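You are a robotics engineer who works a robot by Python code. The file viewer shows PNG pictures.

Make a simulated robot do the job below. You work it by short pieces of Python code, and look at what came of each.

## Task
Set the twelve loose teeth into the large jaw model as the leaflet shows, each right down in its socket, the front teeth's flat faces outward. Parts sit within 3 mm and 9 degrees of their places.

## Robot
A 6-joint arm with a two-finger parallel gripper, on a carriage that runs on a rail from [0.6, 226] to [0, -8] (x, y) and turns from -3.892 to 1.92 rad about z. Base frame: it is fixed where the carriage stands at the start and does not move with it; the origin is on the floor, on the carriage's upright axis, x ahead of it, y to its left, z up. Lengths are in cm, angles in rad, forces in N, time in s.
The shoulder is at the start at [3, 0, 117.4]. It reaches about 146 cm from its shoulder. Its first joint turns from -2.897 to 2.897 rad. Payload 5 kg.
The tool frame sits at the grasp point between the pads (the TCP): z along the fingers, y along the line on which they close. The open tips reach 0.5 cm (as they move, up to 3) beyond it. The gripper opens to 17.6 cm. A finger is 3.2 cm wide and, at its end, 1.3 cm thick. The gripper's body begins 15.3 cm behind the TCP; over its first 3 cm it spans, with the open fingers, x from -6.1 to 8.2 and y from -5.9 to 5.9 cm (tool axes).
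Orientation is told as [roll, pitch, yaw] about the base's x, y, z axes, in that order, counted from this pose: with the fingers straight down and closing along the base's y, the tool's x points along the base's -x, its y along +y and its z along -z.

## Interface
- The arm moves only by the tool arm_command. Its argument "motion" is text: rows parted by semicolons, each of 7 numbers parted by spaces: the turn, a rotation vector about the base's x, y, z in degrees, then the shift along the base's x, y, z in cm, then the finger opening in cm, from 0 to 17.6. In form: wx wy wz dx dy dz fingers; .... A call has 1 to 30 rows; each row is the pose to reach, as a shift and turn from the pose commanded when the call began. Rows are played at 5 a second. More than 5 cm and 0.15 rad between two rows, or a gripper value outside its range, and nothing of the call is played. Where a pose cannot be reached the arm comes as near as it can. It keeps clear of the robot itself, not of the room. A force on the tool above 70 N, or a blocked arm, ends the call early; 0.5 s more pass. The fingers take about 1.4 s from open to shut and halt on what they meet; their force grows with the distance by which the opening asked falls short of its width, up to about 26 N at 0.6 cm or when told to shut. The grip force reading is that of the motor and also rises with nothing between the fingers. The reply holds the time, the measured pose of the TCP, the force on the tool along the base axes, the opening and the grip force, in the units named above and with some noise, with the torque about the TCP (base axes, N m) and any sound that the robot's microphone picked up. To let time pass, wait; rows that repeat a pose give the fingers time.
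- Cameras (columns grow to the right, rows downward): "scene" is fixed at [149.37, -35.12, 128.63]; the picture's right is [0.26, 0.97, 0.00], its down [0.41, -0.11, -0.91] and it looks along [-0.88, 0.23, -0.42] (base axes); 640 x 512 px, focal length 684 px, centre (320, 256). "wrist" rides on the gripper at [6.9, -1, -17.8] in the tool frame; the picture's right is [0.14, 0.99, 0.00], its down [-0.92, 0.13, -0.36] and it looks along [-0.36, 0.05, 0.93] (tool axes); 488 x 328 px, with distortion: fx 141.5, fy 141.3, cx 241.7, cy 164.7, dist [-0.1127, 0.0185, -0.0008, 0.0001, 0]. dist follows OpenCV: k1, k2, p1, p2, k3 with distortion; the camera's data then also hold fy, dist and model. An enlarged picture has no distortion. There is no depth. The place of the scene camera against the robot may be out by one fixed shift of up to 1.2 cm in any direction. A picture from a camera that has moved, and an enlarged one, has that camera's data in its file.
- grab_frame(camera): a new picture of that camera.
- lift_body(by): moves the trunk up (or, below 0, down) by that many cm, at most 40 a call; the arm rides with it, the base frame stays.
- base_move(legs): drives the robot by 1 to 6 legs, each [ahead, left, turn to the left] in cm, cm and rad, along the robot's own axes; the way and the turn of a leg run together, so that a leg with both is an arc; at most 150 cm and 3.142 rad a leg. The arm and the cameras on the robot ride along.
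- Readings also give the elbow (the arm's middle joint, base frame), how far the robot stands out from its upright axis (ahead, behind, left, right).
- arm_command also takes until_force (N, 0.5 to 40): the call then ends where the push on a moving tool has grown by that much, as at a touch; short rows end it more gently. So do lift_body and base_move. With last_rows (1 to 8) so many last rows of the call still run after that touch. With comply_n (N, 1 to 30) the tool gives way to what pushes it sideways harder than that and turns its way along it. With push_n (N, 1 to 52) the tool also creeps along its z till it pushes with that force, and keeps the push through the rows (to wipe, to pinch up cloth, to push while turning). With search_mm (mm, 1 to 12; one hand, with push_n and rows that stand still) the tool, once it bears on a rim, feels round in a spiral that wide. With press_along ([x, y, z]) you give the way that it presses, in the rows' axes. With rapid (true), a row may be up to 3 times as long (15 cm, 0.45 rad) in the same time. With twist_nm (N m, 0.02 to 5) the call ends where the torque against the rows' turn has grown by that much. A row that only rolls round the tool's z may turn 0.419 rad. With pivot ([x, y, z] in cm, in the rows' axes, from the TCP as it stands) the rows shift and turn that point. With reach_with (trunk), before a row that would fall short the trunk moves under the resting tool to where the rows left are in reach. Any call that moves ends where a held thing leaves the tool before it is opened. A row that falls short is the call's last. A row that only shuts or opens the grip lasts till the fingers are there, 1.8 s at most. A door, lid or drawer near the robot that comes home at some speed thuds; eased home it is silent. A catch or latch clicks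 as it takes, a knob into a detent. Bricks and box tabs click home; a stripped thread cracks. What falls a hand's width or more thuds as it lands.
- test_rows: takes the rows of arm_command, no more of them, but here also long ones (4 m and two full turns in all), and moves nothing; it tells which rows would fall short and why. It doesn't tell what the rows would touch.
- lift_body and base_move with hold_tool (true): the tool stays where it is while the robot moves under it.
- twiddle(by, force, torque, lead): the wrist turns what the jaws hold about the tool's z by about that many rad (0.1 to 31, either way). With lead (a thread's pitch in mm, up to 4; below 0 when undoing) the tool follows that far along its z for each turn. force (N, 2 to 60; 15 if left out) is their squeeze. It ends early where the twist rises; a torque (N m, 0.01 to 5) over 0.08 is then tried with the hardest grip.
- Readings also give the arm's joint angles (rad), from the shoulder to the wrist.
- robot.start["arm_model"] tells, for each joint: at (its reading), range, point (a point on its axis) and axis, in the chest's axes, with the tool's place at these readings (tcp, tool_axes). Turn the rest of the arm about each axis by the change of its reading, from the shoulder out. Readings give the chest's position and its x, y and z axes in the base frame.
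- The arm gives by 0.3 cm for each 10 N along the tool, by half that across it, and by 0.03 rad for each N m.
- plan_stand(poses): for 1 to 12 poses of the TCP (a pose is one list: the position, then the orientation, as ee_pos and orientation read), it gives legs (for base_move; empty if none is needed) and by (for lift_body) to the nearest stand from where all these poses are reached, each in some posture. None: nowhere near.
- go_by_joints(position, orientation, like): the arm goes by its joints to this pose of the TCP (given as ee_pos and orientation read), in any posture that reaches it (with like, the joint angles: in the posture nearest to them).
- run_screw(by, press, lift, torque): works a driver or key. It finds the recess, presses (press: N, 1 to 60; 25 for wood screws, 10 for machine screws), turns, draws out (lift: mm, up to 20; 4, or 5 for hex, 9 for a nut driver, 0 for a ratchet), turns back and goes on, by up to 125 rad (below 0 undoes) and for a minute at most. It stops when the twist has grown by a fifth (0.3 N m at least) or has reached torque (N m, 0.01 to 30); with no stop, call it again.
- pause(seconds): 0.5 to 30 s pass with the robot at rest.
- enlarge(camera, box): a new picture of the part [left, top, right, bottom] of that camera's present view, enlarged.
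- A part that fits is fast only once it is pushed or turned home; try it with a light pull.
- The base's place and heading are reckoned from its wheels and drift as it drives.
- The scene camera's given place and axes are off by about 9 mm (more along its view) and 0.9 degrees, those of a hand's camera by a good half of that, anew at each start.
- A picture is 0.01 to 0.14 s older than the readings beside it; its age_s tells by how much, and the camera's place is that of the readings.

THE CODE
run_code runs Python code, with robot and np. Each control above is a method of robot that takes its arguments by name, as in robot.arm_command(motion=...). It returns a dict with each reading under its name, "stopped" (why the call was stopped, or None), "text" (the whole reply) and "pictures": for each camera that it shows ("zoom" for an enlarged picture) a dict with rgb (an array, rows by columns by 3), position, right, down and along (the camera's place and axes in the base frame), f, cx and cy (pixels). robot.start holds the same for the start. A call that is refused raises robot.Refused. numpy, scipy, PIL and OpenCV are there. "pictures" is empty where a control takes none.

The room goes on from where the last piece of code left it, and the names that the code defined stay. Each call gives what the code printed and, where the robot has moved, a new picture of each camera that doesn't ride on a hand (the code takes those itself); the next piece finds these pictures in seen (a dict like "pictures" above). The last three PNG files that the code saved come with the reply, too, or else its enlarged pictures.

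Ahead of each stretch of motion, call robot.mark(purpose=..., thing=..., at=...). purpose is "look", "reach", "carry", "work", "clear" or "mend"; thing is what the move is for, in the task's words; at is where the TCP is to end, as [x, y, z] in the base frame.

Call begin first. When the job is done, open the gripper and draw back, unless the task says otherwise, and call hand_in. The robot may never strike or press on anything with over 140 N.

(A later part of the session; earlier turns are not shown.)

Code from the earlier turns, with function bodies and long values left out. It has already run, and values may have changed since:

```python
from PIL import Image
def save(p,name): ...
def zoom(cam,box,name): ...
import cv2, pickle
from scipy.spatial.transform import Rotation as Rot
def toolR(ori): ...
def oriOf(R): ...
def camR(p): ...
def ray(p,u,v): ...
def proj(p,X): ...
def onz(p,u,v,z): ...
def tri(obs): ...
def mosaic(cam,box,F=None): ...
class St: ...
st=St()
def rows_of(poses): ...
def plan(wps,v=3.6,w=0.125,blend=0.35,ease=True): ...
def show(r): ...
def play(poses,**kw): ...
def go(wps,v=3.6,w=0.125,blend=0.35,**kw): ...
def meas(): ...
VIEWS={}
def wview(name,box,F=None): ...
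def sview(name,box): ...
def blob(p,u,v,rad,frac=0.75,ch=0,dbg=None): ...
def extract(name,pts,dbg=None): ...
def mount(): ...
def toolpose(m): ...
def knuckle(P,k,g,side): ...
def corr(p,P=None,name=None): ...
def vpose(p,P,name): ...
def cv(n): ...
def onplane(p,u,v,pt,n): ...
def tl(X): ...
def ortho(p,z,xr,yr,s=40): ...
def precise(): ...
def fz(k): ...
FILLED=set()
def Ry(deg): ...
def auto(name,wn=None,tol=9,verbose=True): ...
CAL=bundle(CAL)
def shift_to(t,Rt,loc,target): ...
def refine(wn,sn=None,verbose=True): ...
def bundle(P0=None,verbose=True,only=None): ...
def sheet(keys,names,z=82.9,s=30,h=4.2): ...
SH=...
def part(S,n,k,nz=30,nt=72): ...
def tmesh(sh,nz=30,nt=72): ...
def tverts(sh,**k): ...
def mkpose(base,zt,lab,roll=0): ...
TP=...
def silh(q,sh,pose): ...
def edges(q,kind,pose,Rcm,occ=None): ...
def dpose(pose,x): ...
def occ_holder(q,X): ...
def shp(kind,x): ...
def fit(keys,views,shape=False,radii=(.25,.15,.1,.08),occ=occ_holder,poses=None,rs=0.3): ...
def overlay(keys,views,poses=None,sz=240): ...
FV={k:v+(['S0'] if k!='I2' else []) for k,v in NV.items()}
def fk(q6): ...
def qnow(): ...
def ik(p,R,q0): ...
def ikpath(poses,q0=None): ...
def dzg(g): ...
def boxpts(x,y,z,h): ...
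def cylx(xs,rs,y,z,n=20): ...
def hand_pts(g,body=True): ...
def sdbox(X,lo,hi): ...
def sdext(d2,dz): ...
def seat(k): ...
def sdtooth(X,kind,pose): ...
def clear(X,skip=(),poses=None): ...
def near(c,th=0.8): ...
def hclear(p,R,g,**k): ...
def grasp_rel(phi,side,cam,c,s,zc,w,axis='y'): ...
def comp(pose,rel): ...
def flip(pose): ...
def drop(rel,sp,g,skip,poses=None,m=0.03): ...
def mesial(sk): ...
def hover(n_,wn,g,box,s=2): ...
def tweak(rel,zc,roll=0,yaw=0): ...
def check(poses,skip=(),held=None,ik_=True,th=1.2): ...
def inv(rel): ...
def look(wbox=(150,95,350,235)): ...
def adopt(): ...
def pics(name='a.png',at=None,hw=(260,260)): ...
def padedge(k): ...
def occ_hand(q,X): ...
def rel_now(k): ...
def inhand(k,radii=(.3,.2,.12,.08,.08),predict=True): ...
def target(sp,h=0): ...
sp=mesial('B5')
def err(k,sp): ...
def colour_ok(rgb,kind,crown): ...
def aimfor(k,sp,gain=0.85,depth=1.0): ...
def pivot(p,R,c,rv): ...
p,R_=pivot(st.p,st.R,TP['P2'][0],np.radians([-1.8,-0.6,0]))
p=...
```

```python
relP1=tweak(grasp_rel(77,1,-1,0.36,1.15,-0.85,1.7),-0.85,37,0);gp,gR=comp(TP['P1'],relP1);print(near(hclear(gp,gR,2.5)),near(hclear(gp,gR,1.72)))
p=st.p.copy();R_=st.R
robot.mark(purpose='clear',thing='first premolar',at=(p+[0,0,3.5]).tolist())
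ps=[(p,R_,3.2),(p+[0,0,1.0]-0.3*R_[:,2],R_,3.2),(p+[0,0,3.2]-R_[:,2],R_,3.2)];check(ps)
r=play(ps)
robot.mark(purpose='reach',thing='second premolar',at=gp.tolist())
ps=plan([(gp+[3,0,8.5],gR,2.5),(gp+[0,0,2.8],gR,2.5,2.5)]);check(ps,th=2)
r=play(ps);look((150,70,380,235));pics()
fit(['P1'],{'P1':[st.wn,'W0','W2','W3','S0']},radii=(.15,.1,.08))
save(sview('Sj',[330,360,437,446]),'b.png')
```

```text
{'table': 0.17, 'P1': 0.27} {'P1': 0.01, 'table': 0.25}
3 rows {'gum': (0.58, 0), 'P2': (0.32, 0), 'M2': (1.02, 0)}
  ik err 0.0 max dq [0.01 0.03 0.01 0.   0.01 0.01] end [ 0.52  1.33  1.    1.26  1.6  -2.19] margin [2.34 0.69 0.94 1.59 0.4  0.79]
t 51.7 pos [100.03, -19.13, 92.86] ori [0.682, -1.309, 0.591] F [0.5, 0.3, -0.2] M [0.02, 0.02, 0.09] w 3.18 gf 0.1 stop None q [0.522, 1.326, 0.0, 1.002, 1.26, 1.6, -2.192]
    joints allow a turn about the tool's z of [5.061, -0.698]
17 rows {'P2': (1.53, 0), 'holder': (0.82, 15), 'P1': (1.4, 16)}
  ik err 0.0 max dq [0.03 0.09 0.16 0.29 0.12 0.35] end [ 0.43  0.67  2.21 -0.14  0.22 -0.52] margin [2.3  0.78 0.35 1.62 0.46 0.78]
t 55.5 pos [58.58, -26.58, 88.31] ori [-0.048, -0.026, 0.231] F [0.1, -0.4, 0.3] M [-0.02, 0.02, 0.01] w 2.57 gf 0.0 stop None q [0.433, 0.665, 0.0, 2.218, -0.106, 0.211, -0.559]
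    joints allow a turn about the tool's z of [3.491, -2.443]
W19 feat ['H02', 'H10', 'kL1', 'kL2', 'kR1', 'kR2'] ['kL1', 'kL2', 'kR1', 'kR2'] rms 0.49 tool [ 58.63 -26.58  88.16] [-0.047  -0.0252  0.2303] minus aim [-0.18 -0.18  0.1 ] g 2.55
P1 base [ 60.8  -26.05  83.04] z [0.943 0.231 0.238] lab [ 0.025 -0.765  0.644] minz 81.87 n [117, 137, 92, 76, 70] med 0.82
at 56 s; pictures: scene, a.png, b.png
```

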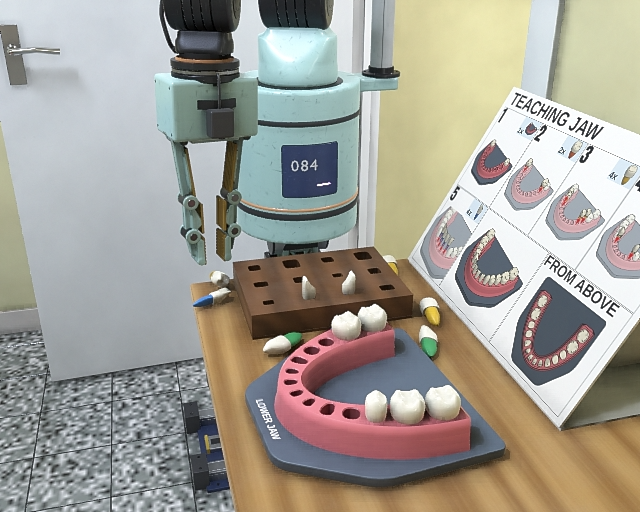

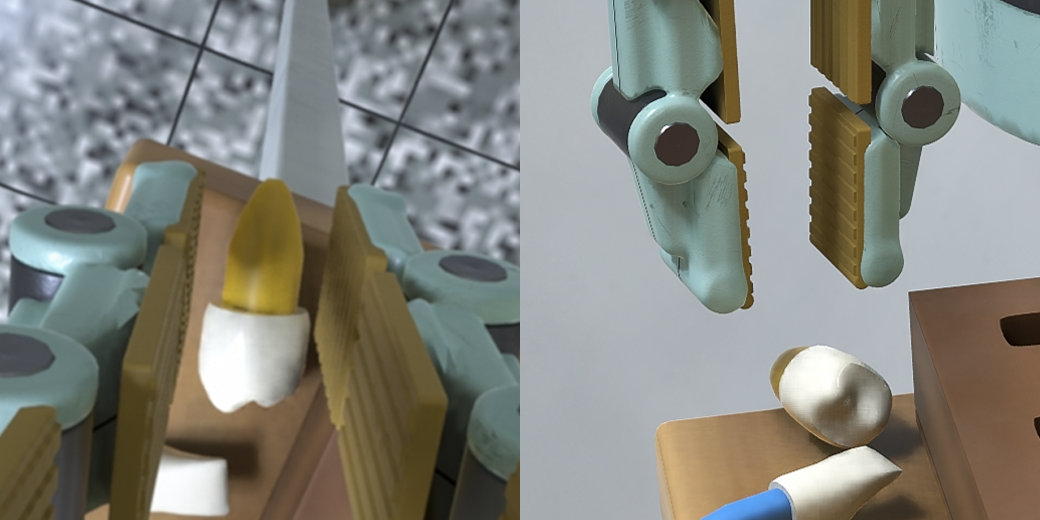

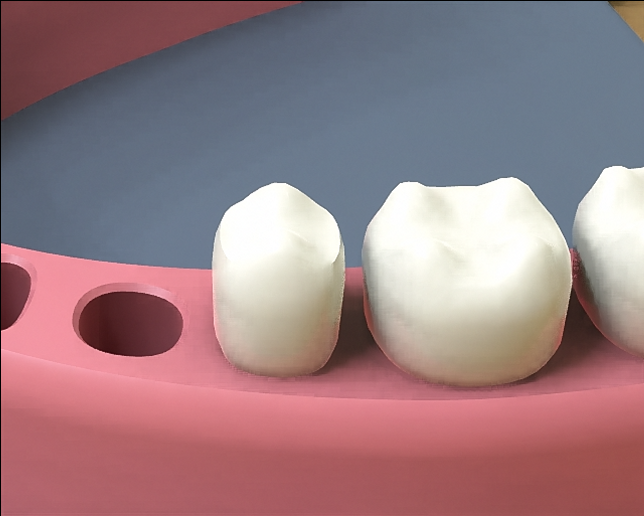

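```python
def adopt(gain=0.45):
    st.p=st.p+(st.t-st.p)*[gain,gain,0.9]
adopt()
r=go([(gp+[0,0,1.6],gR,2.5),(gp,gR,2.5,0.55)],v=0.9,until_force=4)
look();c=hclear(st.t,st.Rt,1.9);print(st.t-gp,near(c),padedge('P1'))
if not r['stopped'] and np.abs(st.t-gp).max()<0.2:
    p=st.p.copy()
    r=play([(p,gR,1.9),(p,gR,1.0),(p,gR,1.0)])
    look();st.held=rel_now('P1');inhand('P1')
pics()
```

```text
t 57.2 pos [58.78, -26.39, 85.25] ori [-0.048, -0.022, 0.232] F [-0.2, -0.6, 0.5] M [0.0, -0.02, 0.02] w 2.57 gf 0.0 stop None q [0.429, 0.714, 0.0, 2.217, -0.141, 0.169, -0.52]
    joints allow a turn about the tool's z of [3.491, -2.443]
W20 feat ['H02', 'H10', 'kL1', 'kL2', 'kR1', 'kR2'] ['kL1', 'kL2', 'kR1'] rms 0.45 tool [ 58.85 -26.46  85.29] [-0.0465 -0.0202  0.2295] minus aim [ 0.04 -0.07  0.03] g 2.56
[ 0.04202645 -0.06768592  0.02930881] {'P1': 0.04, 'table': 0.26} [array([-0.74,  1.13, -3.61]), array([ 0.87, -0.87, -3.61]), array([-1.29,  0.69, -0.48]), array([ 0.32, -1.31, -0.48])]
t 58.4 pos [58.77, -26.38, 85.26] ori [-0.048, -0.022, 0.232] F [-0.6, -0.6, -0.2] M [-0.01, -0.01, -0.01] w 1.68 gf 18.0 stop None q [0.429, 0.712, 0.0, 2.217, -0.141, 0.168, -0.52]
    mean force [0.24, -0.22, 0.01]
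    joints allow a turn about the tool's z of [3.491, -2.443]
W21 feat ['H02', 'H10', 'kL1', 'kL2', 'kR1', 'kR2'] ['kL1', 'kL2', 'kR1'] rms 0.46 tool [ 58.84 -26.45  85.31] [-0.047  -0.0202  0.2294] minus aim [ 0.04 -0.05  0.05] g 1.6
P1 base [ 60.8  -26.07  83.06] z [0.943 0.24  0.231] lab [ 0.03  -0.754  0.656] minz 81.9 n [37, 61] med 0.8
  moved in hand [ 0.   -0.02 -0.02] [ 0.6  0.  -0.8]
  in hand: base [-1.94  0.03  2.29] axis [-0.977  0.009 -0.212] lab [ 0.129 -0.771 -0.624]
at 58 s; pictures: scene, b.png, a.png
```

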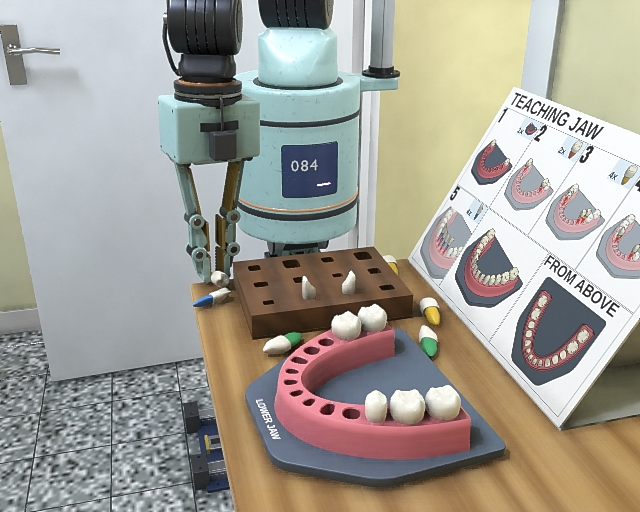

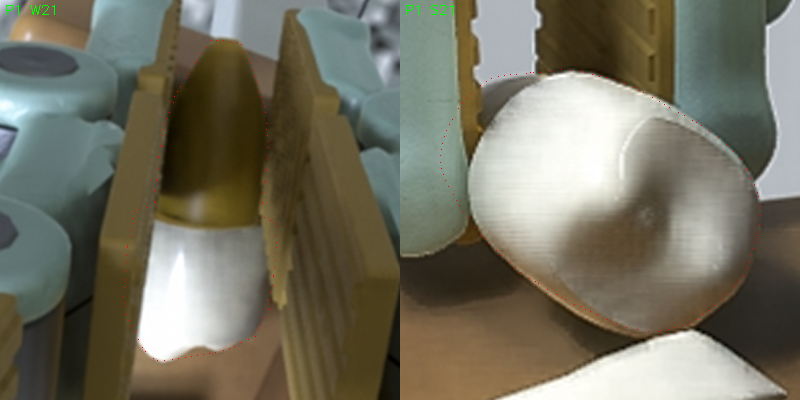

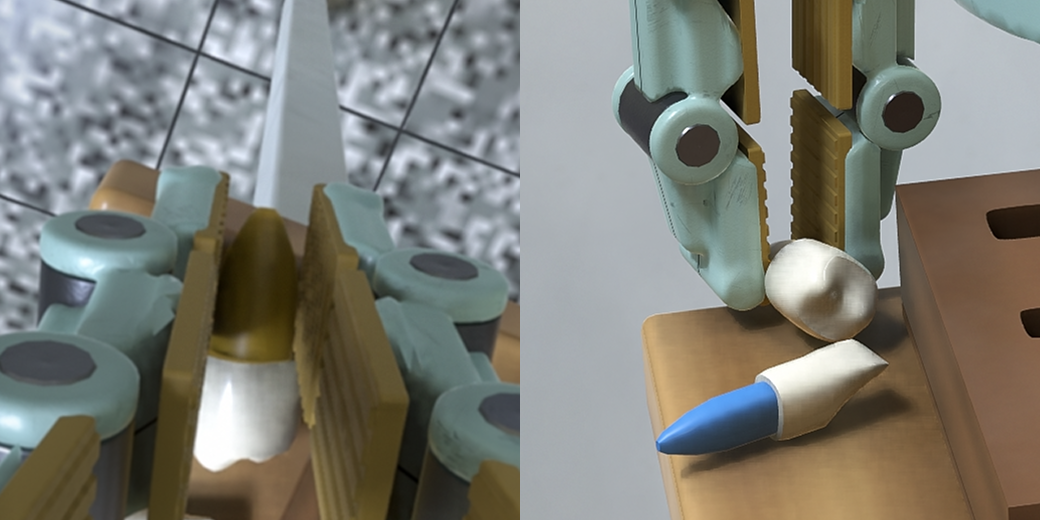

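```python
def lying(base,az,pitch,roll=0,side=1):
    a,b=np.radians([az,pitch]);z=np.array([np.cos(a)*np.cos(b),np.sin(a)*np.cos(b),np.sin(b)]);x=np.array([0,0,side*1.]);x-=z*(x@z);x/=np.linalg.norm(x)
    return np.array(base,float),np.stack([x,np.cross(z,x),z],1)@Rot.from_euler('z',roll,degrees=True).as_matrix()
for pitch in(7,3,0):
  for roll in(-25,-20,-15,-10):
    tp=lying([94.5,-13,84.3],63,pitch,roll);p,R=target(tp)
    zt=(tverts(SH['P'])@tp[1].T+tp[0])[:,2].min()
    print(pitch,roll,np.degrees(oriOf(R)).round(0),'hand above tooth bottom',[round((hand_pts(g)@R.T+p)[:,2].min()-zt,2) for g in(1.65,2.2)],near(hclear(p,R,2.3,skip=['P1','plate']),3))
```

```text
7 -25 [15.  5. 66.] hand above tooth bottom [np.float64(0.02), np.float64(-0.09)] {'gum': 0.44, 'P2': 0.73, 'table': 1.16, 'M2': 1.38, 'M1': 2.07, 'M4': 2.94}
7 -20 [20.  5. 67.] hand above tooth bottom [np.float64(-0.18), np.float64(-0.31)] {'gum': -0.01, 'P2': 0.48, 'table': 0.96, 'M2': 1.17, 'M1': 2.22, 'M4': 2.84}
7 -15 [24.  4. 68.] hand above tooth bottom [np.float64(-0.36), np.float64(-0.52)] {'gum': -0.37, 'P2': 0.07, 'table': 0.78, 'M2': 0.96, 'M1': 2.27, 'M4': 2.76}
7 -10 [29.  4. 69.] hand above tooth bottom [np.float64(-0.54), np.float64(-0.71)] {'gum': -0.72, 'P2': -0.46, 'table': 0.61, 'M2': 0.8, 'M1': 2.31, 'M4': 2.69}
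3 -25 [15.  9. 66.] hand above tooth bottom [np.float64(0.07), np.float64(-0.04)] {'gum': 0.42, 'P2': 0.71, 'table': 1.18, 'M2': 1.18, 'M1': 2.12, 'M4': 2.73}
3 -20 [20.  9. 67.] hand above tooth bottom [np.float64(-0.13), np.float64(-0.26)] {'gum': -0.03, 'P2': 0.46, 'M2': 0.91, 'table': 0.99, 'M1': 2.19, 'M4': 2.64}
3 -15 [25.  8. 68.] hand above tooth bottom [np.float64(-0.31), np.float64(-0.47)] {'gum': -0.39, 'P2': 0.02, 'M2': 0.68, 'table': 0.8, 'M1': 2.22, 'M4': 2.57}
3 -10 [30.  8. 69.] hand above tooth bottom [np.float64(-0.49), np.float64(-0.66)] {'gum': -0.74, 'P2': -0.5, 'M2': 0.53, 'table': 0.63, 'M1': 2.27, 'M4': 2.51}
0 -25 [15. 12. 66.] hand above tooth bottom [np.float64(0.12), np.float64(0.01)] {'gum': 0.39, 'P2': 0.73, 'M2': 1.04, 'table': 1.21, 'M1': 2.13, 'M4': 2.55}
0 -20 [20. 12. 67.] hand above tooth bottom [np.float64(-0.07), np.float64(-0.21)] {'gum': -0.05, 'P2': 0.48, 'M2': 0.72, 'table': 1.01, 'M1': 2.15, 'M4': 2.47}
0 -15 [25. 11. 68.] hand above tooth bottom [np.float64(-0.26), np.float64(-0.41)] {'gum': -0.41, 'P2': 0.07, 'M2': 0.45, 'table': 0.83, 'M1': 2.19, 'M4': 2.41}
0 -10 [30. 11. 69.] hand above tooth bottom [np.float64(-0.43), np.float64(-0.61)] {'gum': -0.75, 'P2': -0.48, 'M2': 0.32, 'table': 0.65, 'M1': 2.26, 'M4': 2.38}
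at 58 s; pictures: none, as the robot has not moved
```

```python
zP=83.25
tp=lying([93.0,-12.3,84.3],62,3,-20);p,R=target(tp)
dz=zP+0.05-(hand_pts(2.15)@R.T+p)[:,2].min();tp=(tp[0]+[0,0,dz],tp[1]);sp_,sR=target(tp);print(sp_,near(hclear(sp_,sR,2.2,skip=['P1']),3))
robot.mark(purpose='carry',thing='second premolar',at=sp_.tolist())
st.g=0.8
ps=plan([(st.p+[0,-0.25,3.0],st.R,0.8,1.5),(st.p+[2,0.3,7.0],st.R,0.8),(sp_+[-4,-2,7.5],sR,0.8),(sp_+[0,0,5],sR,0.8),(sp_+[0,0,1.2],sR,0.8,2.2)]);check(ps,skip=['P1'],held=('P',st.held,1.7),th=2.5)
r=play(ps);look();inhand('P1');pics()
print(near(hclear(st.t,st.Rt,1.7,skip=['P1']),3))
```

```text
[ 93.07515783 -14.08606779  87.0412783 ] {'plate': 0.04, 'gum': 1.24, 'table': 1.34, 'P2': 1.5, 'M1': 1.5, 'M2': 1.52, 'M3': 2.42}
16 rows {'table': (0.66, 0), 'holder': (0.7, 0), 'I1': (1.53, 1), 'I3': (2.43, 7), 'plate': (1.36, 15), 'gum': (1.52, 15), 'M1': (1.5, 10), 'M3': (2.19, 10), 'P2': (1.51, 15), 'M2': (1.51, 15)}
  ik err 0.0 max dq [0.03 0.07 0.16 0.03 0.14 0.11] end [ 0.14  1.14  0.98 -0.04  1.39 -1.24] margin [2.43 0.91 0.35 2.7  0.59 1.75]
t 62.0 pos [93.16, -14.28, 88.15] ori [0.353, 0.147, 1.142] F [0.1, 0.6, -1.0] M [-0.01, 0.08, 0.04] w 1.68 gf 17.4 stop None q [0.145, 1.148, 0.0, 0.972, -0.037, 1.4, -1.246]
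    joints allow a turn about the tool's z of [4.189, -1.745]
W22 feat ['H12', 'H23', 'A5', 'A4', 'A3', 'A2', 'A1', 'B1', 'B2', 'B3', 'B4', 'H13', 'H11', 'kL1', 'kL2', 'kR1', 'kR2'] [] rms 0.66 tool [ 93.22 -14.31  88.23] [0.3522 0.1484 1.1412] minus aim [ 0.14 -0.22 -0.01] g 1.61
P1 base [ 93.14 -12.55  85.92] z [0.486 0.868 0.104] lab [ 0.693 -0.455  0.559] minz 84.79 n [46, 45] med 0.75
  moved in hand [ 0.05  0.02 -0.08] [ -2.1   2.1 -14.7]
  in hand: base [-1.9   0.05  2.21] axis [-0.965  0.011 -0.262] lab [ 0.207 -0.585 -0.784]
{'plate': 1.34, 'M1': 1.51, 'P2': 1.52, 'gum': 1.56, 'M2': 1.56, 'table': 2.64, 'M3': 2.88}
at 62 s; pictures: scene, b.png, a.png
```

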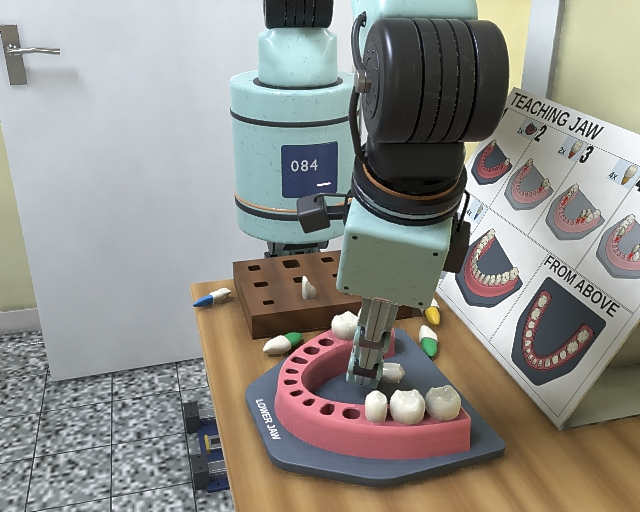

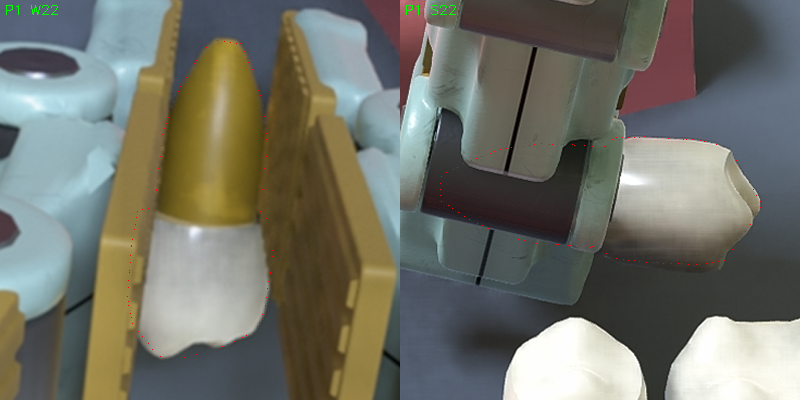

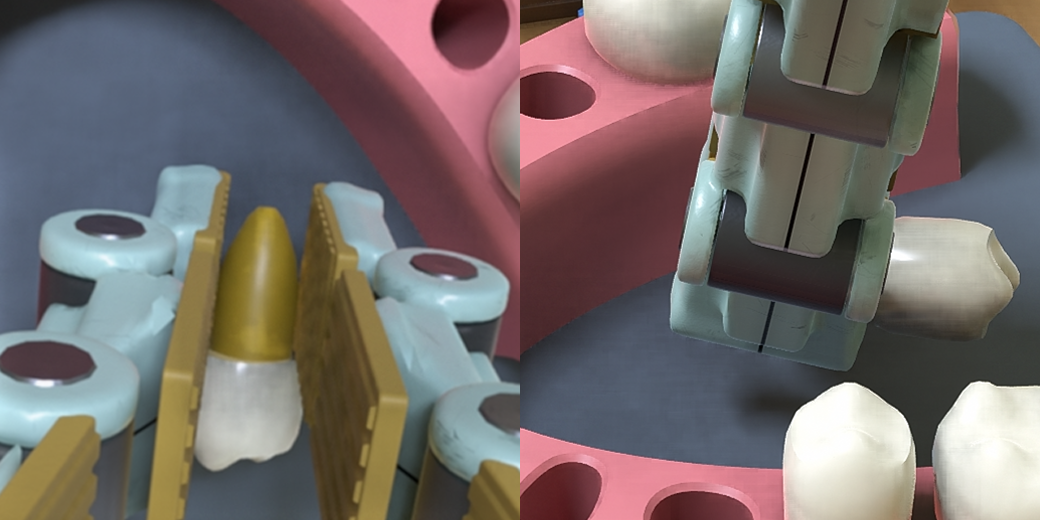

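```python
p=st.p+[0,0,-1.2]
r=go([(p,sR,0.8)],v=0.5,until_force=4)
p=st.p.copy()
robot.mark(purpose='clear',thing='second premolar',at=(p+[0,0,2.5]).tolist())
TP['P1']=lying([93.0,-12.4,zP+0.97],62,7,0)
relV=grasp_rel(76,1,-1,0.38,-0.85,1.15,2.4);gp,gR=comp(TP['P1'],relV);print(near(hclear(gp,gR,3.3),2))
ps=[(p+[0,0,0.03],sR,2.2),(p+[0,0,0.2],sR,2.8)]
r=play(ps)
robot.mark(purpose='reach',thing='second premolar',at=gp.tolist())
ps=plan([(p+[0.2,-0.1,2.0],sR,3.3,1.2),(gp+[0,0,2.8],gR,3.3)]);check(ps,ik_=False)
r=play(ps);look();st.gw=3.3;pics()
fit(['P1'],{'P1':[st.wn,st.sn]},radii=(.6,.4,.25,.15,.1,.08),occ=occ_hand);overlay(['P1'],{'P1':[st.wn,st.sn]},sz=400).save('b.png')
```

```text
t 63.2 pos [93.06, -14.19, 86.88] ori [0.349, 0.148, 1.15] F [1.1, 0.4, 0.5] M [-0.03, -0.04, -0.01] w 1.68 gf 17.8 stop None q [0.141, 1.157, 0.0, 0.981, -0.038, 1.379, -1.25]
    joints allow a turn about the tool's z of [4.189, -1.745]
{'plate': 0.24, 'P1': 0.46, 'M2': 1.5, 'P2': 1.51, 'M4': 1.52, 'table': 1.54, 'gum': 1.61}
t 64.5 pos [93.19, -14.08, 87.27] ori [0.349, 0.148, 1.15] F [0.6, -0.6, 1.1] M [-0.02, 0.03, -0.01] w 2.8 gf 0.2 stop None q [0.141, 1.157, 0.0, 0.976, -0.038, 1.386, -1.251]
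    joints allow a turn about the tool's z of [4.189, -1.745]
6 rows {'plate': (0.58, 0), 'gum': (1.07, 0), 'P1': (0.25, 0)}
t 66.2 pos [94.05, -10.37, 89.65] ori [-0.001, 0.117, 1.086] F [0.0, 0.0, 0.9] M [0.02, 0.01, 0.02] w 3.29 gf 0.1 stop None q [0.075, 0.955, 0.0, 1.363, -0.138, 0.876, -1.066]
    joints allow a turn about the tool's z of [4.014, -1.92]
W23 feat ['A5', 'B2', 'B3', 'B4', 'kL1', 'kL2', 'kR1', 'kR2'] [] rms 0.71 tool [ 94.23 -10.36  89.57] [-6.0000e-04  1.1590e-01  1.0828e+00] minus aim [0.15 0.02 0.04] g 3.3
P1 base [ 93.26 -12.44  84.32] z [0.571 0.812 0.116] lab [ 0.785 -0.582  0.212] minz 83.3 n [103, 53] med 0.76
at 66 s; pictures: scene, a.png, b.png
```

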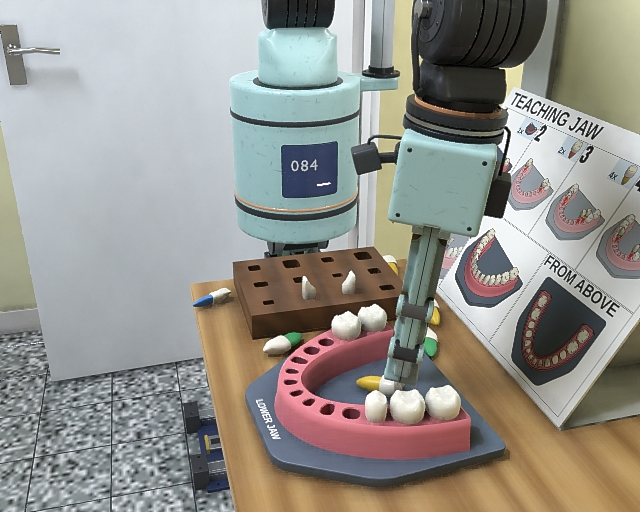

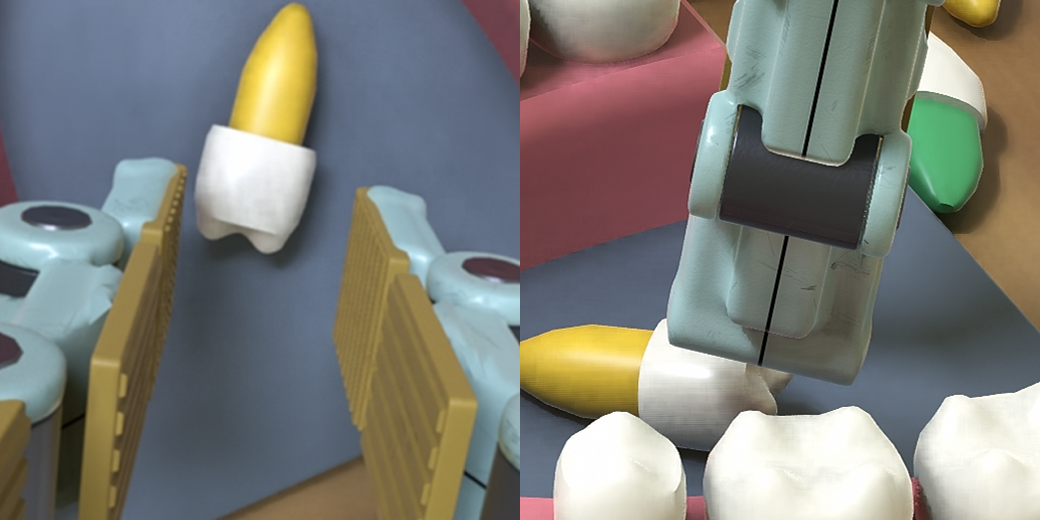

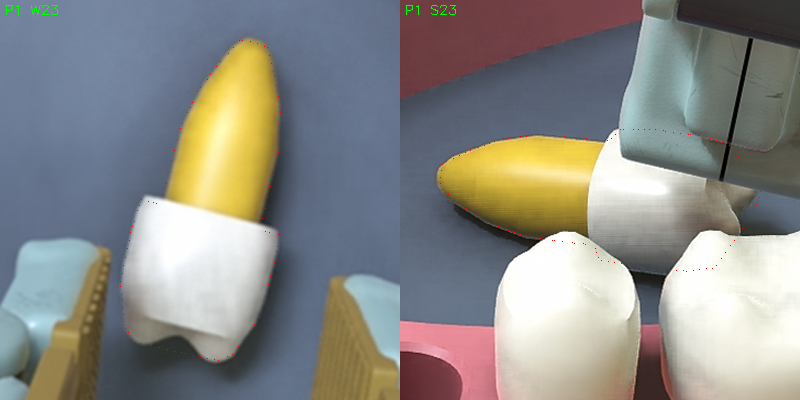

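```python
CUSP=np.array([[1.82,.8,1.03,0.0],[2.0,.58,.98,-.14],[2.17,.36,.9,-.32],[2.3,.15,.76,-.48],[2.35,.04,.66,-.58]])
SH['P']['cusp']=True;SH['P']['c']=SH['P']['c'][:4]
def tmesh(sh,nz=30,nt=72):
    c=[part(sh['c'],sh['n'][0],sh['n'][2],nz,nt)]
    if 'cusp' in sh: k=part(CUSP,2.1,0,max(4,nz//3),nt);c+=[k,k*[1,-1,1]]
    return (*c,part(sh['r'],sh['n'][1],sh['n'][3],nz,nt))
_silh=silh
def silh(q,sh,pose):
    idx,nr,uv,cr=_silh(q,sh,pose);return idx,nr,uv,idx<sum(m.shape[0]*m.shape[1] for m in tmesh(sh)[:-1])
fit(['P1'],{'P1':[st.wn,st.sn]},radii=(.2,.15,.1,.08),occ=occ_hand)
fit(['P3','P4'],FV,radii=(.15,.1,.08))
overlay(['P1','P3'],{'P1':[st.wn,st.sn],'P3':['W5b','W6','W7']},sz=330).save('b.png')
zP=83.33
for roll in(0,4,8,12):
  for phi in(76,79):
    rel=tweak(grasp_rel(phi,1,-1,0.36,-0.85,1.15,2.4),1.15,roll,0);p,R=comp(TP['P1'],rel);ip,iR=comp(mesial('B4'),rel)
    print(roll,phi,near(hclear(p,R,3.2),1),np.degrees(oriOf(R)).round(1),near(hclear(ip,iR,2.4,skip=['P1']),2))
```

```text
P1 base [ 93.27 -12.44  84.32] z [0.574 0.811 0.109] lab [ 0.75  -0.575  0.328] minz 83.27 n [107, 58] med 0.89
P3 base [77.51  0.15 82.9 ] z [-0.983  0.132  0.124] lab [0.138 0.99  0.041] minz 81.93 n [111, 117, 113, 104, 113] med 0.95
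P4 base [63.38 -0.42 82.9 ] z [-0.988  0.088  0.127] lab [0.09  0.996 0.011] minz 81.93 n [74, 40, 57, 71, 53] med 0.95
0 76 {'plate': -0.49, 'P1': 0.4, 'table': 0.81} [-19.3   7.   50.1] {'gum': 0.33, 'P2': 0.98, 'M2': 1.75}
0 79 {'plate': -0.37, 'P1': 0.41, 'table': 0.93} [-19.2   4.1  51.1] {'gum': 0.34, 'P2': 1.0, 'M2': 1.76}
4 76 {'plate': -0.32, 'P1': 0.4, 'table': 0.98} [-15.3   7.3  51. ] {'gum': 0.33, 'P2': 1.07, 'M2': 1.88}
4 79 {'plate': -0.2, 'P1': 0.4} [-15.2   4.4  51.8] {'gum': 0.34, 'P2': 1.09, 'M2': 1.89}
8 76 {'plate': -0.14, 'P1': 0.4} [-11.3   7.5  52. ] {'gum': 0.33, 'P2': 1.03, 'M2': 1.97}
8 79 {'plate': -0.02, 'P1': 0.39} [-11.2   4.5  52.6] {'gum': 0.34, 'P2': 1.07, 'M2': 1.97}
12 76 {'plate': 0.03, 'P1': 0.38} [-7.3  7.6 52.9] {'gum': 0.33, 'P2': 0.94, 'M2': 1.93}
12 79 {'plate': 0.14, 'P1': 0.38} [-7.2  4.7 53.3] {'gum': 0.34, 'P2': 0.98, 'M2': 1.94}
at 66 s; pictures: b.png
```

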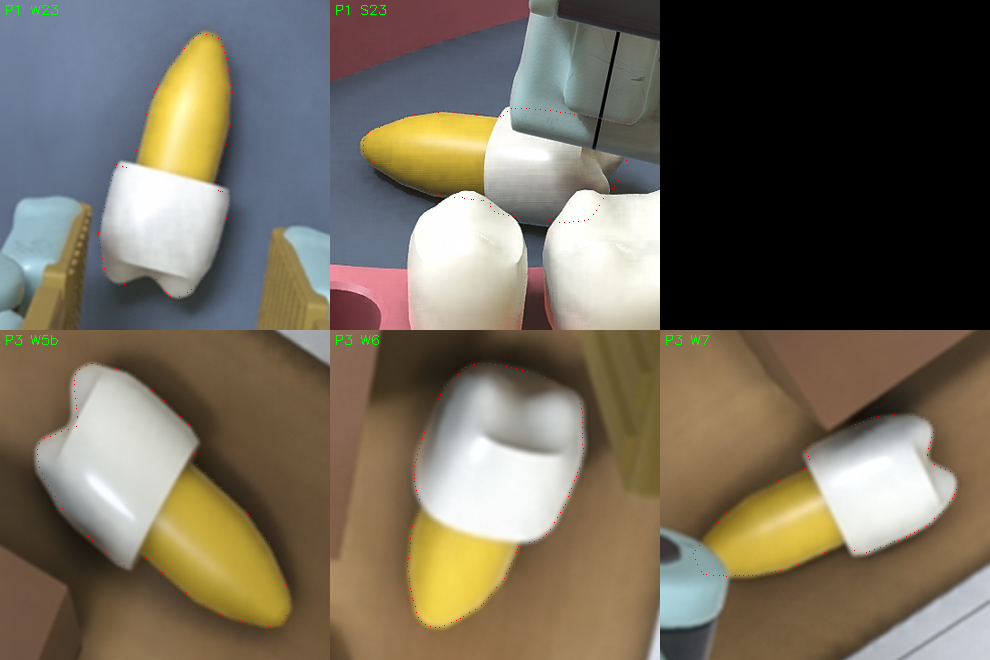

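```python
rel=tweak(grasp_rel(79,1,-1,0.38,-0.85,1.15,2.4),1.15,13.5,0);gp,gR=comp(TP['P1'],rel);print(near(hclear(gp,gR,3.1)))
adopt()
r=go([(gp+[0,0,1.7],gR,3.0),(gp,gR,3.0,0.55)],v=0.9,until_force=4)
look();print(st.t-gp,near(hclear(st.t,st.Rt,3.0)),padedge('P1'))
if np.abs(st.t-gp).max()<0.27:
    p=st.p.copy()
    r=play([(p,gR,2.6),(p,gR,1.6),(p,gR,1.6)])
    look();st.held=rel_now('P1');inhand('P1')
    if 2.2<r['grip_width']<2.6:
        robot.mark(purpose='carry',thing='second premolar',at=target(mesial('B4'))[0].tolist())
        r=go([(p+[0,-0.3,7.0],gR,1.6)],v=2.2);look();inhand('P1')
pics()
```

```text
{'plate': 0.19, 'P1': 0.33}
t 67.9 pos [94.48, -10.31, 86.76] ori [-0.094, 0.077, 0.938] F [-0.6, 0.4, -0.9] M [-0.02, 0.02, 0.02] w 2.97 gf 0.0 stop None q [0.072, 0.951, 0.0, 1.449, -0.178, 0.712, -0.88]
    joints allow a turn about the tool's z of [3.84, -2.094]
W24 feat ['B2', 'B3', 'B4', 'kL1', 'kL2', 'kR1', 'kR2'] ['kR2'] rms 0.9 tool [ 94.49 -10.33  86.8 ] [-0.0939  0.0762  0.9377] minus aim [ 0.14  0.19 -0.04] g 3.0
[ 0.14039644  0.18739263 -0.03762918] {'plate': 0.18, 'P1': 0.27} [array([-0.73,  1.34,  0.57]), array([-0.02, -1.55,  0.57]), array([-1.31,  1.19,  3.71]), array([-0.59, -1.69,  3.71])]
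t 68.9 pos [94.47, -10.31, 86.76] ori [-0.094, 0.075, 0.938] F [0.4, 0.5, 0.1] M [0.04, -0.02, -0.01] w 2.45 gf 25.2 stop None q [0.072, 0.951, 0.0, 1.449, -0.178, 0.712, -0.88]
    mean force [-0.03, 0.11, 0.03]
    joints allow a turn about the tool's z of [3.84, -2.094]
W25 feat ['B2', 'B3', 'B4', 'kL1', 'kL2', 'kR1', 'kR2'] ['kR2'] rms 0.87 tool [ 94.49 -10.33  86.78] [-0.094   0.076   0.9377] minus aim [ 0.14  0.19 -0.06] g 2.35
P1 base [ 93.24 -12.42  84.29] z [0.575 0.813 0.093] lab [ 0.789 -0.581  0.201] minz 83.28 n [79, 46] med 0.81
  moved in hand [0.   0.03 0.02] [ 0.3 -0.9  7.6]
  in hand: base [2.24 0.02 2.67] axis [-0.986  0.001 -0.169] lab [ 0.017 -0.994 -0.107]
t 70.3 pos [94.19, -10.89, 93.9] ori [-0.093, 0.077, 0.937] F [-0.4, 0.4, 0.0] M [-0.02, 0.03, -0.03] w 2.45 gf 25.4 stop None q [0.077, 0.878, 0.0, 1.436, -0.161, 0.796, -0.906]
    joints allow a turn about the tool's z of [3.84, -2.094]
W26 feat ['A5', 'B3', 'B4', 'kL1', 'kL2', 'kR1', 'kR2'] [] rms 0.76 tool [ 94.32 -10.78  93.99] [-0.0934  0.0758  0.9379] minus aim [-0.03  0.03  0.15] g 2.35
P1 base [ 93.06 -12.9   91.43] z [0.574 0.811 0.113] lab [ 0.804 -0.584  0.111] minz 90.44 n [101, 44] med 0.81
  moved in hand [ 0.02 -0.01  0.07] [-0.2  1.1  5.2]
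  in hand: base [2.26 0.01 2.75] axis [-0.982 -0.    -0.189] lab [ 0.004 -1.    -0.017]
at 70 s; pictures: scene, b.png, a.png
```

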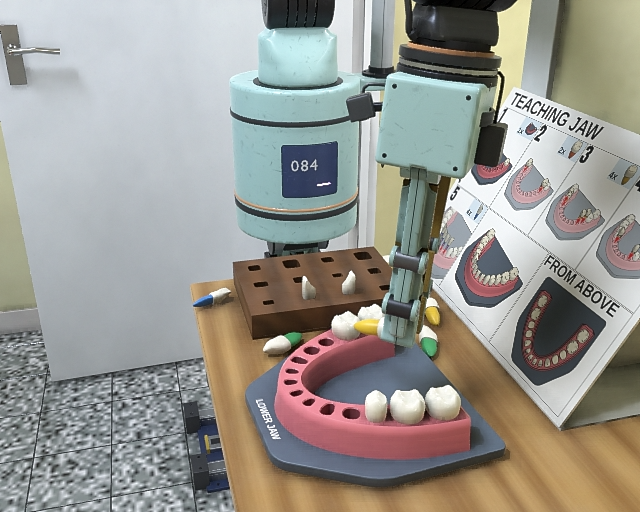

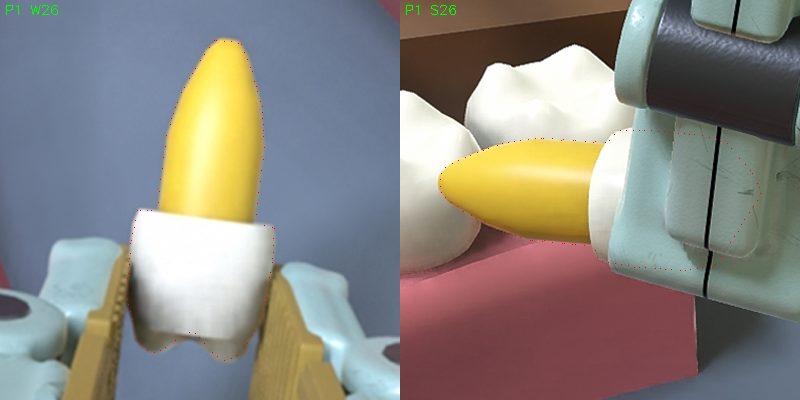

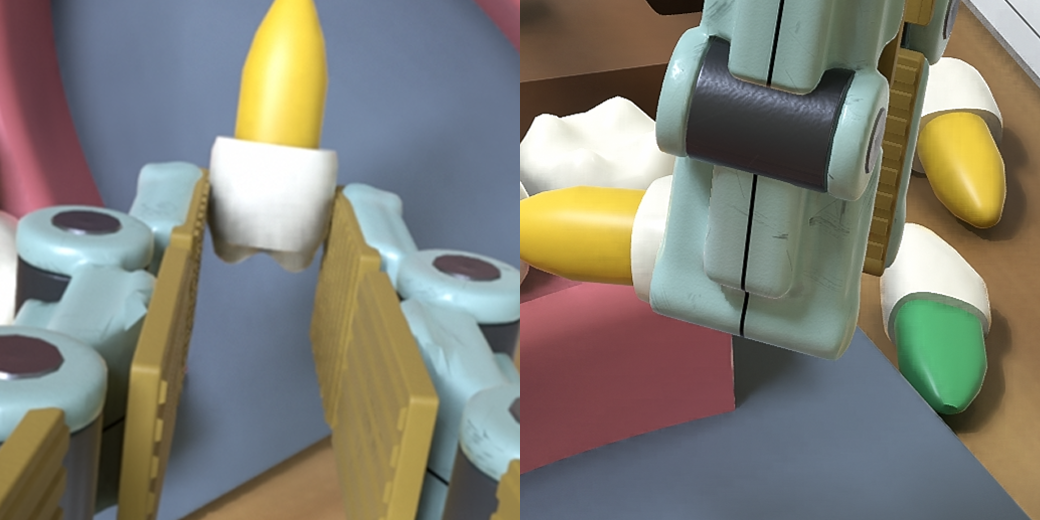

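```python
st.held=(st.held[0]+[0,0,-0.03],st.held[1]@Rot.from_euler('z',-2,degrees=True).as_matrix())
sp=mesial('B4');ip,iR=target(sp)
ps=plan([(ip+[-1,0.3,6.3],iR,1.6),(ip+[0,0,3.8],iR,1.6,2.0)]);check(ps,skip=['P1'],held=('P',st.held,2.4),th=2.5)
r=play(ps)
def track(k,sp):
    look();TP[k]=comp((st.t,st.Rt),st.held);err(k,sp);overlay([k],{k:[st.wn,st.sn]},sz=400).save('b.png');pics(at=TP[k][0])
track('P1',sp)
```

```text
15 rows {'gum': (0.89, 14), 'P2': (0.74, 14), 'M2': (1.79, 14)}
  ik err 0.0 max dq [0.05 0.06 0.06 0.2  0.11 0.22] end [ 0.54  1.27  1.18  1.35  1.51 -2.45] margin [2.32 0.79 1.05 1.51 0.5  0.54]
t 73.8 pos [99.05, -20.28, 93.1] ori [-0.026, -1.384, 1.186] F [0.1, 0.0, -0.3] M [0.03, 0.01, -0.02] w 2.45 gf 25.0 stop None q [0.545, 1.269, 0.0, 1.176, 1.349, 1.511, -2.456]
    joints allow a turn about the tool's z of [5.411, -0.524]
W27 feat ['A1'] ['kL2', 'kR1', 'kR2'] rms 1.12 tool [ 99.07 -20.36  92.98] [-0.0288 -1.3845  1.1878] minus aim [ 0.12 -0.11 -0.17] g 2.35
  tooth vs seat: base [ 0.13 -0.1   3.64] tip [ 0.15 -0.1   0.74] rot deg [ 0.1 -0.3  0.1]
at 74 s; pictures: scene, b.png, a.png
```

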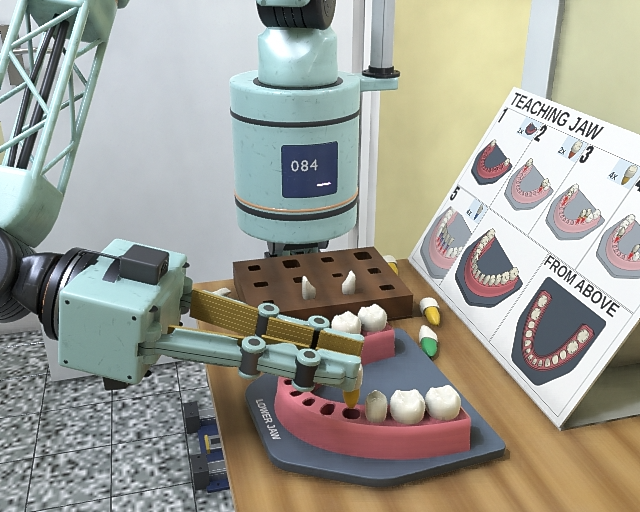

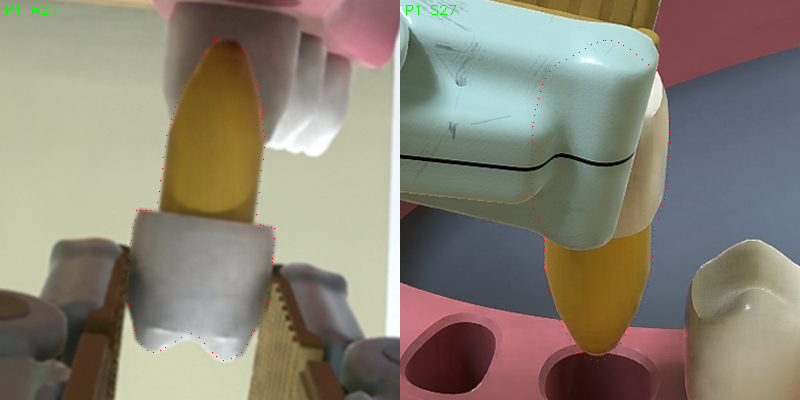

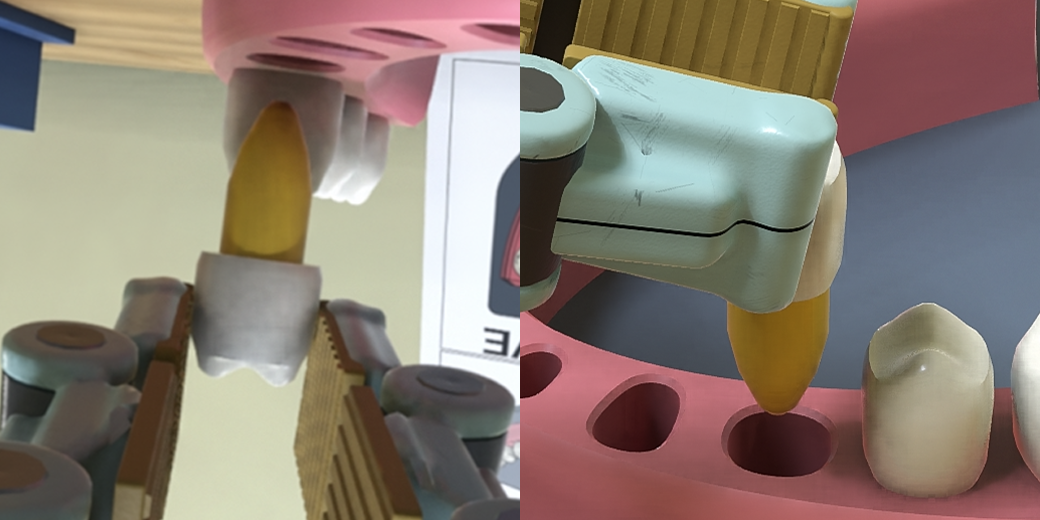

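```python
def insert(k,sp,end=-0.3,f=6,gain=0.55):
    p=aimfor(k,sp,gain);R_=st.R;g=st.g
    r=go([(p+[0,0,2.7],R_,g,0.8),(p+[0,0,1.9],R_,g,0.8),(p+[0,0,end],R_,g)],v=0.42,until_force=f)
    track(k,sp);return r
r=insert('P1',sp)
```

```text
(aim resynced)
t 75.8 pos [99.01, -20.08, 90.48] ori [-0.015, -1.375, 1.173] F [0.2, 0.9, -4.6] M [-0.09, 0.09, 0.06] w 2.45 gf 25.2 stop stopped in row 7: the force on the tool changed by as much as was asked; the commanded pose now lies on the row's line, as far along as the tool got q [0.543, 1.297, 0.0, 1.166, 1.346, 1.503, -2.47]
    joints allow a turn about the tool's z of [5.411, -0.524]
    stopped in row 7 the force on the tool changed by as much as was asked; the commanded pose now lies on the row's line, as far along as the tool got
W28 feat [] ['kL2', 'kR1', 'kR2'] rms 0.44 tool [ 98.97 -20.21  90.43] [-0.0202 -1.376   1.1803] minus aim [-0.04 -0.13 -0.05] g 2.36
  tooth vs seat: base [0.02 0.04 1.07] tip [ 0.02  0.02 -1.83] rot deg [-0.3 -0.1  0.2]
at 76 s; pictures: scene, b.png, a.png
```

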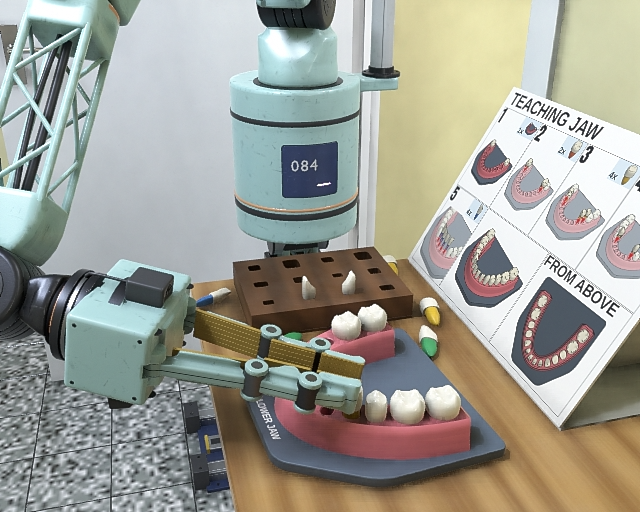

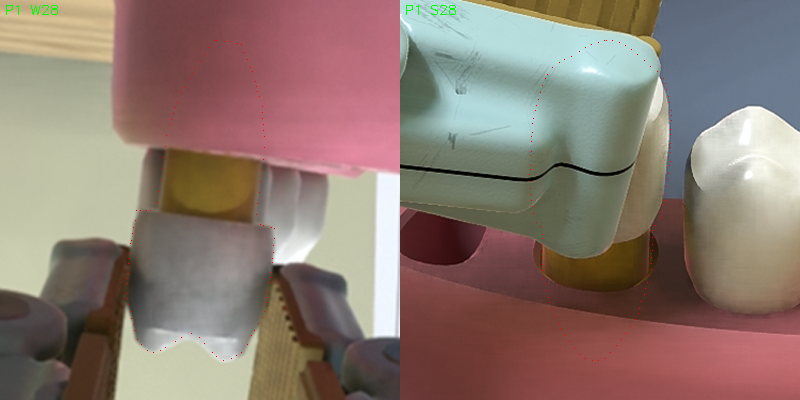

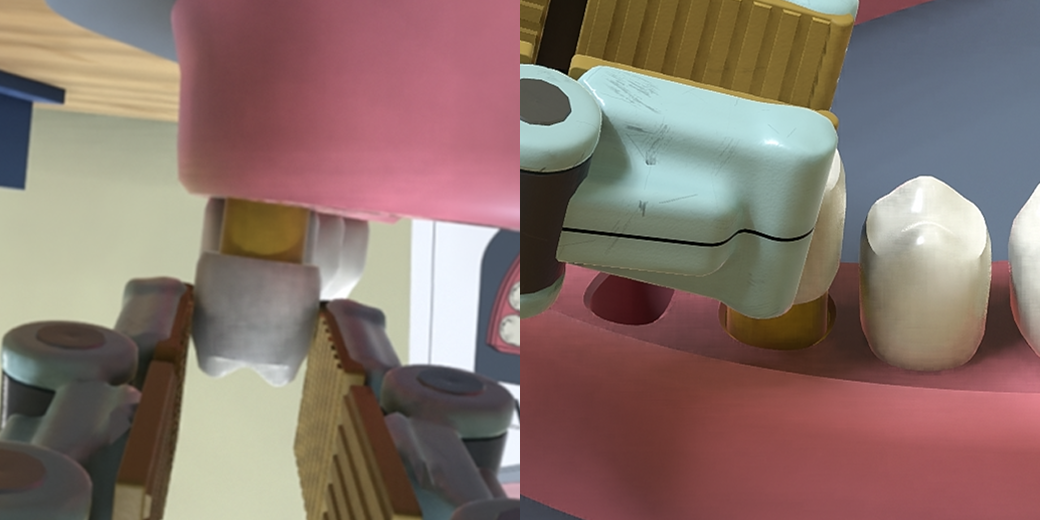

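```python
c=TP['P1'][0]+(st.p-st.t)
p,R_=pivot(st.p,st.R,c,np.radians([0,0,6]))
r=go([(p+[0,0,-0.05],R_,1.6),(p+[0,0,-1.4],R_,1.6)],v=0.35,w=0.05,until_force=10)
track('P1',sp)
```

```text
(aim resynced)
t 77.5 pos [99.1, -20.36, 90.51] ori [0.01, -1.391, 1.255] F [-4.3, 1.4, 0.8] M [0.05, 0.12, -0.03] w 2.45 gf 24.4 stop stopped in row 6: the force on the tool changed by as much as was asked; the commanded pose now lies on the row's line, as far along as the tool got q [0.539, 1.353, 0.0, 1.016, 1.279, 1.6, -2.393]
    joints allow a turn about the tool's z of [5.411, -0.524]
    stopped in row 6 the force on the tool changed by as much as was asked; the commanded pose now lies on the row's line, as far along as the tool got
W29 feat [] ['kL2', 'kR1', 'kR2'] rms 0.87 tool [ 99.14 -20.39  90.43] [ 0.0016 -1.3924  1.2644] minus aim [ 0.04 -0.03 -0.08] g 2.34
  tooth vs seat: base [-0.03 -0.02  1.11] tip [-0.02  0.02 -1.79] rot deg [ 0.6 -0.2  6.2]
at 77 s; pictures: scene, b.png, a.png
```

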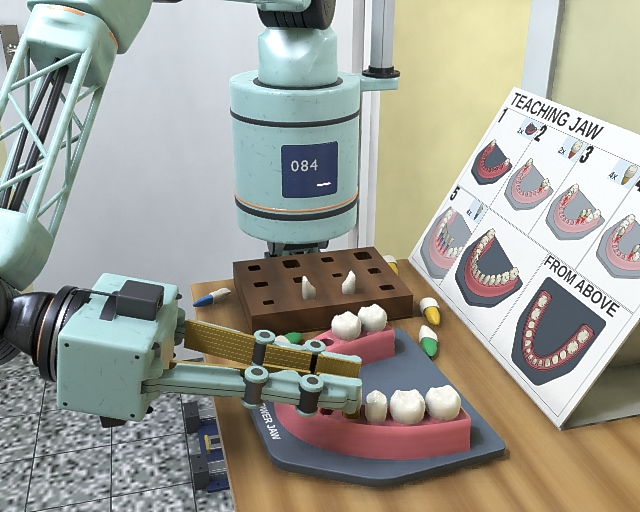

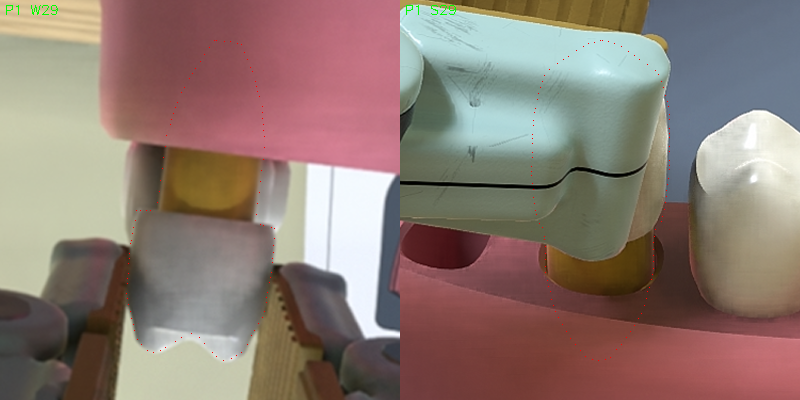

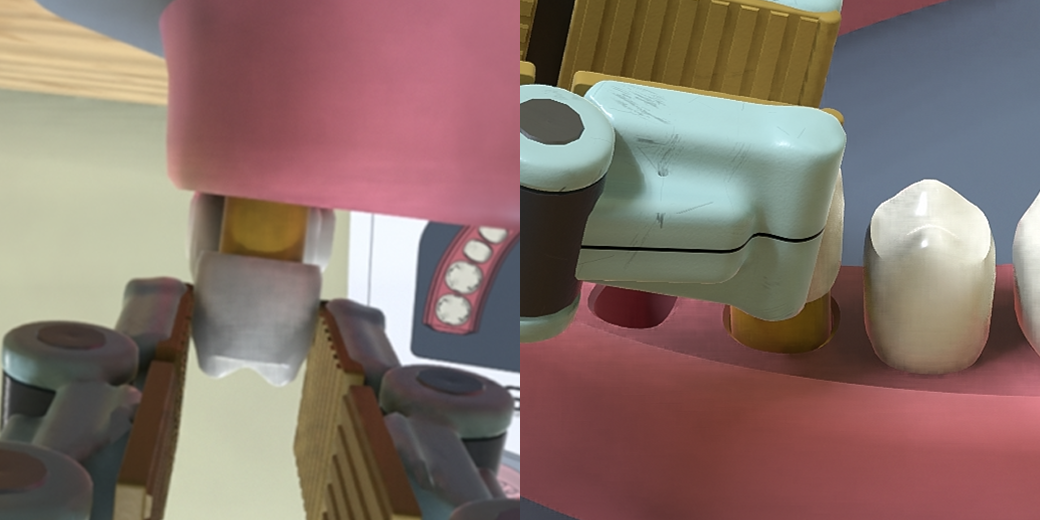

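```python
def crop(n_,X,cm=2.2,sz=400,grid=False):
    q=cv(n_);c=proj(q,X);s=sz/2/(cm*q['f']/((np.array(X)-q['position'])@q['along']))
    im=cv2.warpAffine(q['rgb'],np.array([[s,0,sz/2-s*c[0]],[0,s,sz/2-s*c[1]]]),(sz,sz),flags=cv2.INTER_CUBIC)
    cv2.putText(im,n_,(4,14),0,0.45,(0,255,0),1)
    o=dict(q);o.update(rgb=im,f=q['f']*s,cx=(q['cx']-c[0])*s+sz/2,cy=(q['cy']-c[1])*s+sz/2);return o
def tpt(wn,l): t,R=vpose(VIEWS[wn],CAL,wn);return t+R@l
X=[93.9,-11.5,84.45]
cs=[crop('W23',X),crop('S23',X),crop('W24',X),crop('W15',tpt('W15',[1.4,0,2.5])),crop('W16',tpt('W16',[1.4,0,2.5])),crop('W26',tpt('W26',[1.3,0,2.5])),crop('W27',tpt('W27',[1.3,0,2.5])),crop('W29',tpt('W29',[1.3,0,2.5])),crop('S29',sp[0]+[0,0,.6])]
Image.fromarray(np.vstack([np.hstack([c['rgb'] for c in cs[i:i+3]]) for i in(0,3,6)])).save('a.png')
Image.fromarray(np.hstack([ortho(cv('W8'),CAL['zS'][0],(CAL[k][0]-1.5,CAL[k][0]+1.499),(CAL[k][1]-1.5,CAL[k][1]+1.499),100) for k in('B5','B4','A4','A5')])).save('b.png')
```

```text
at 77 s; pictures: a.png, b.png
```

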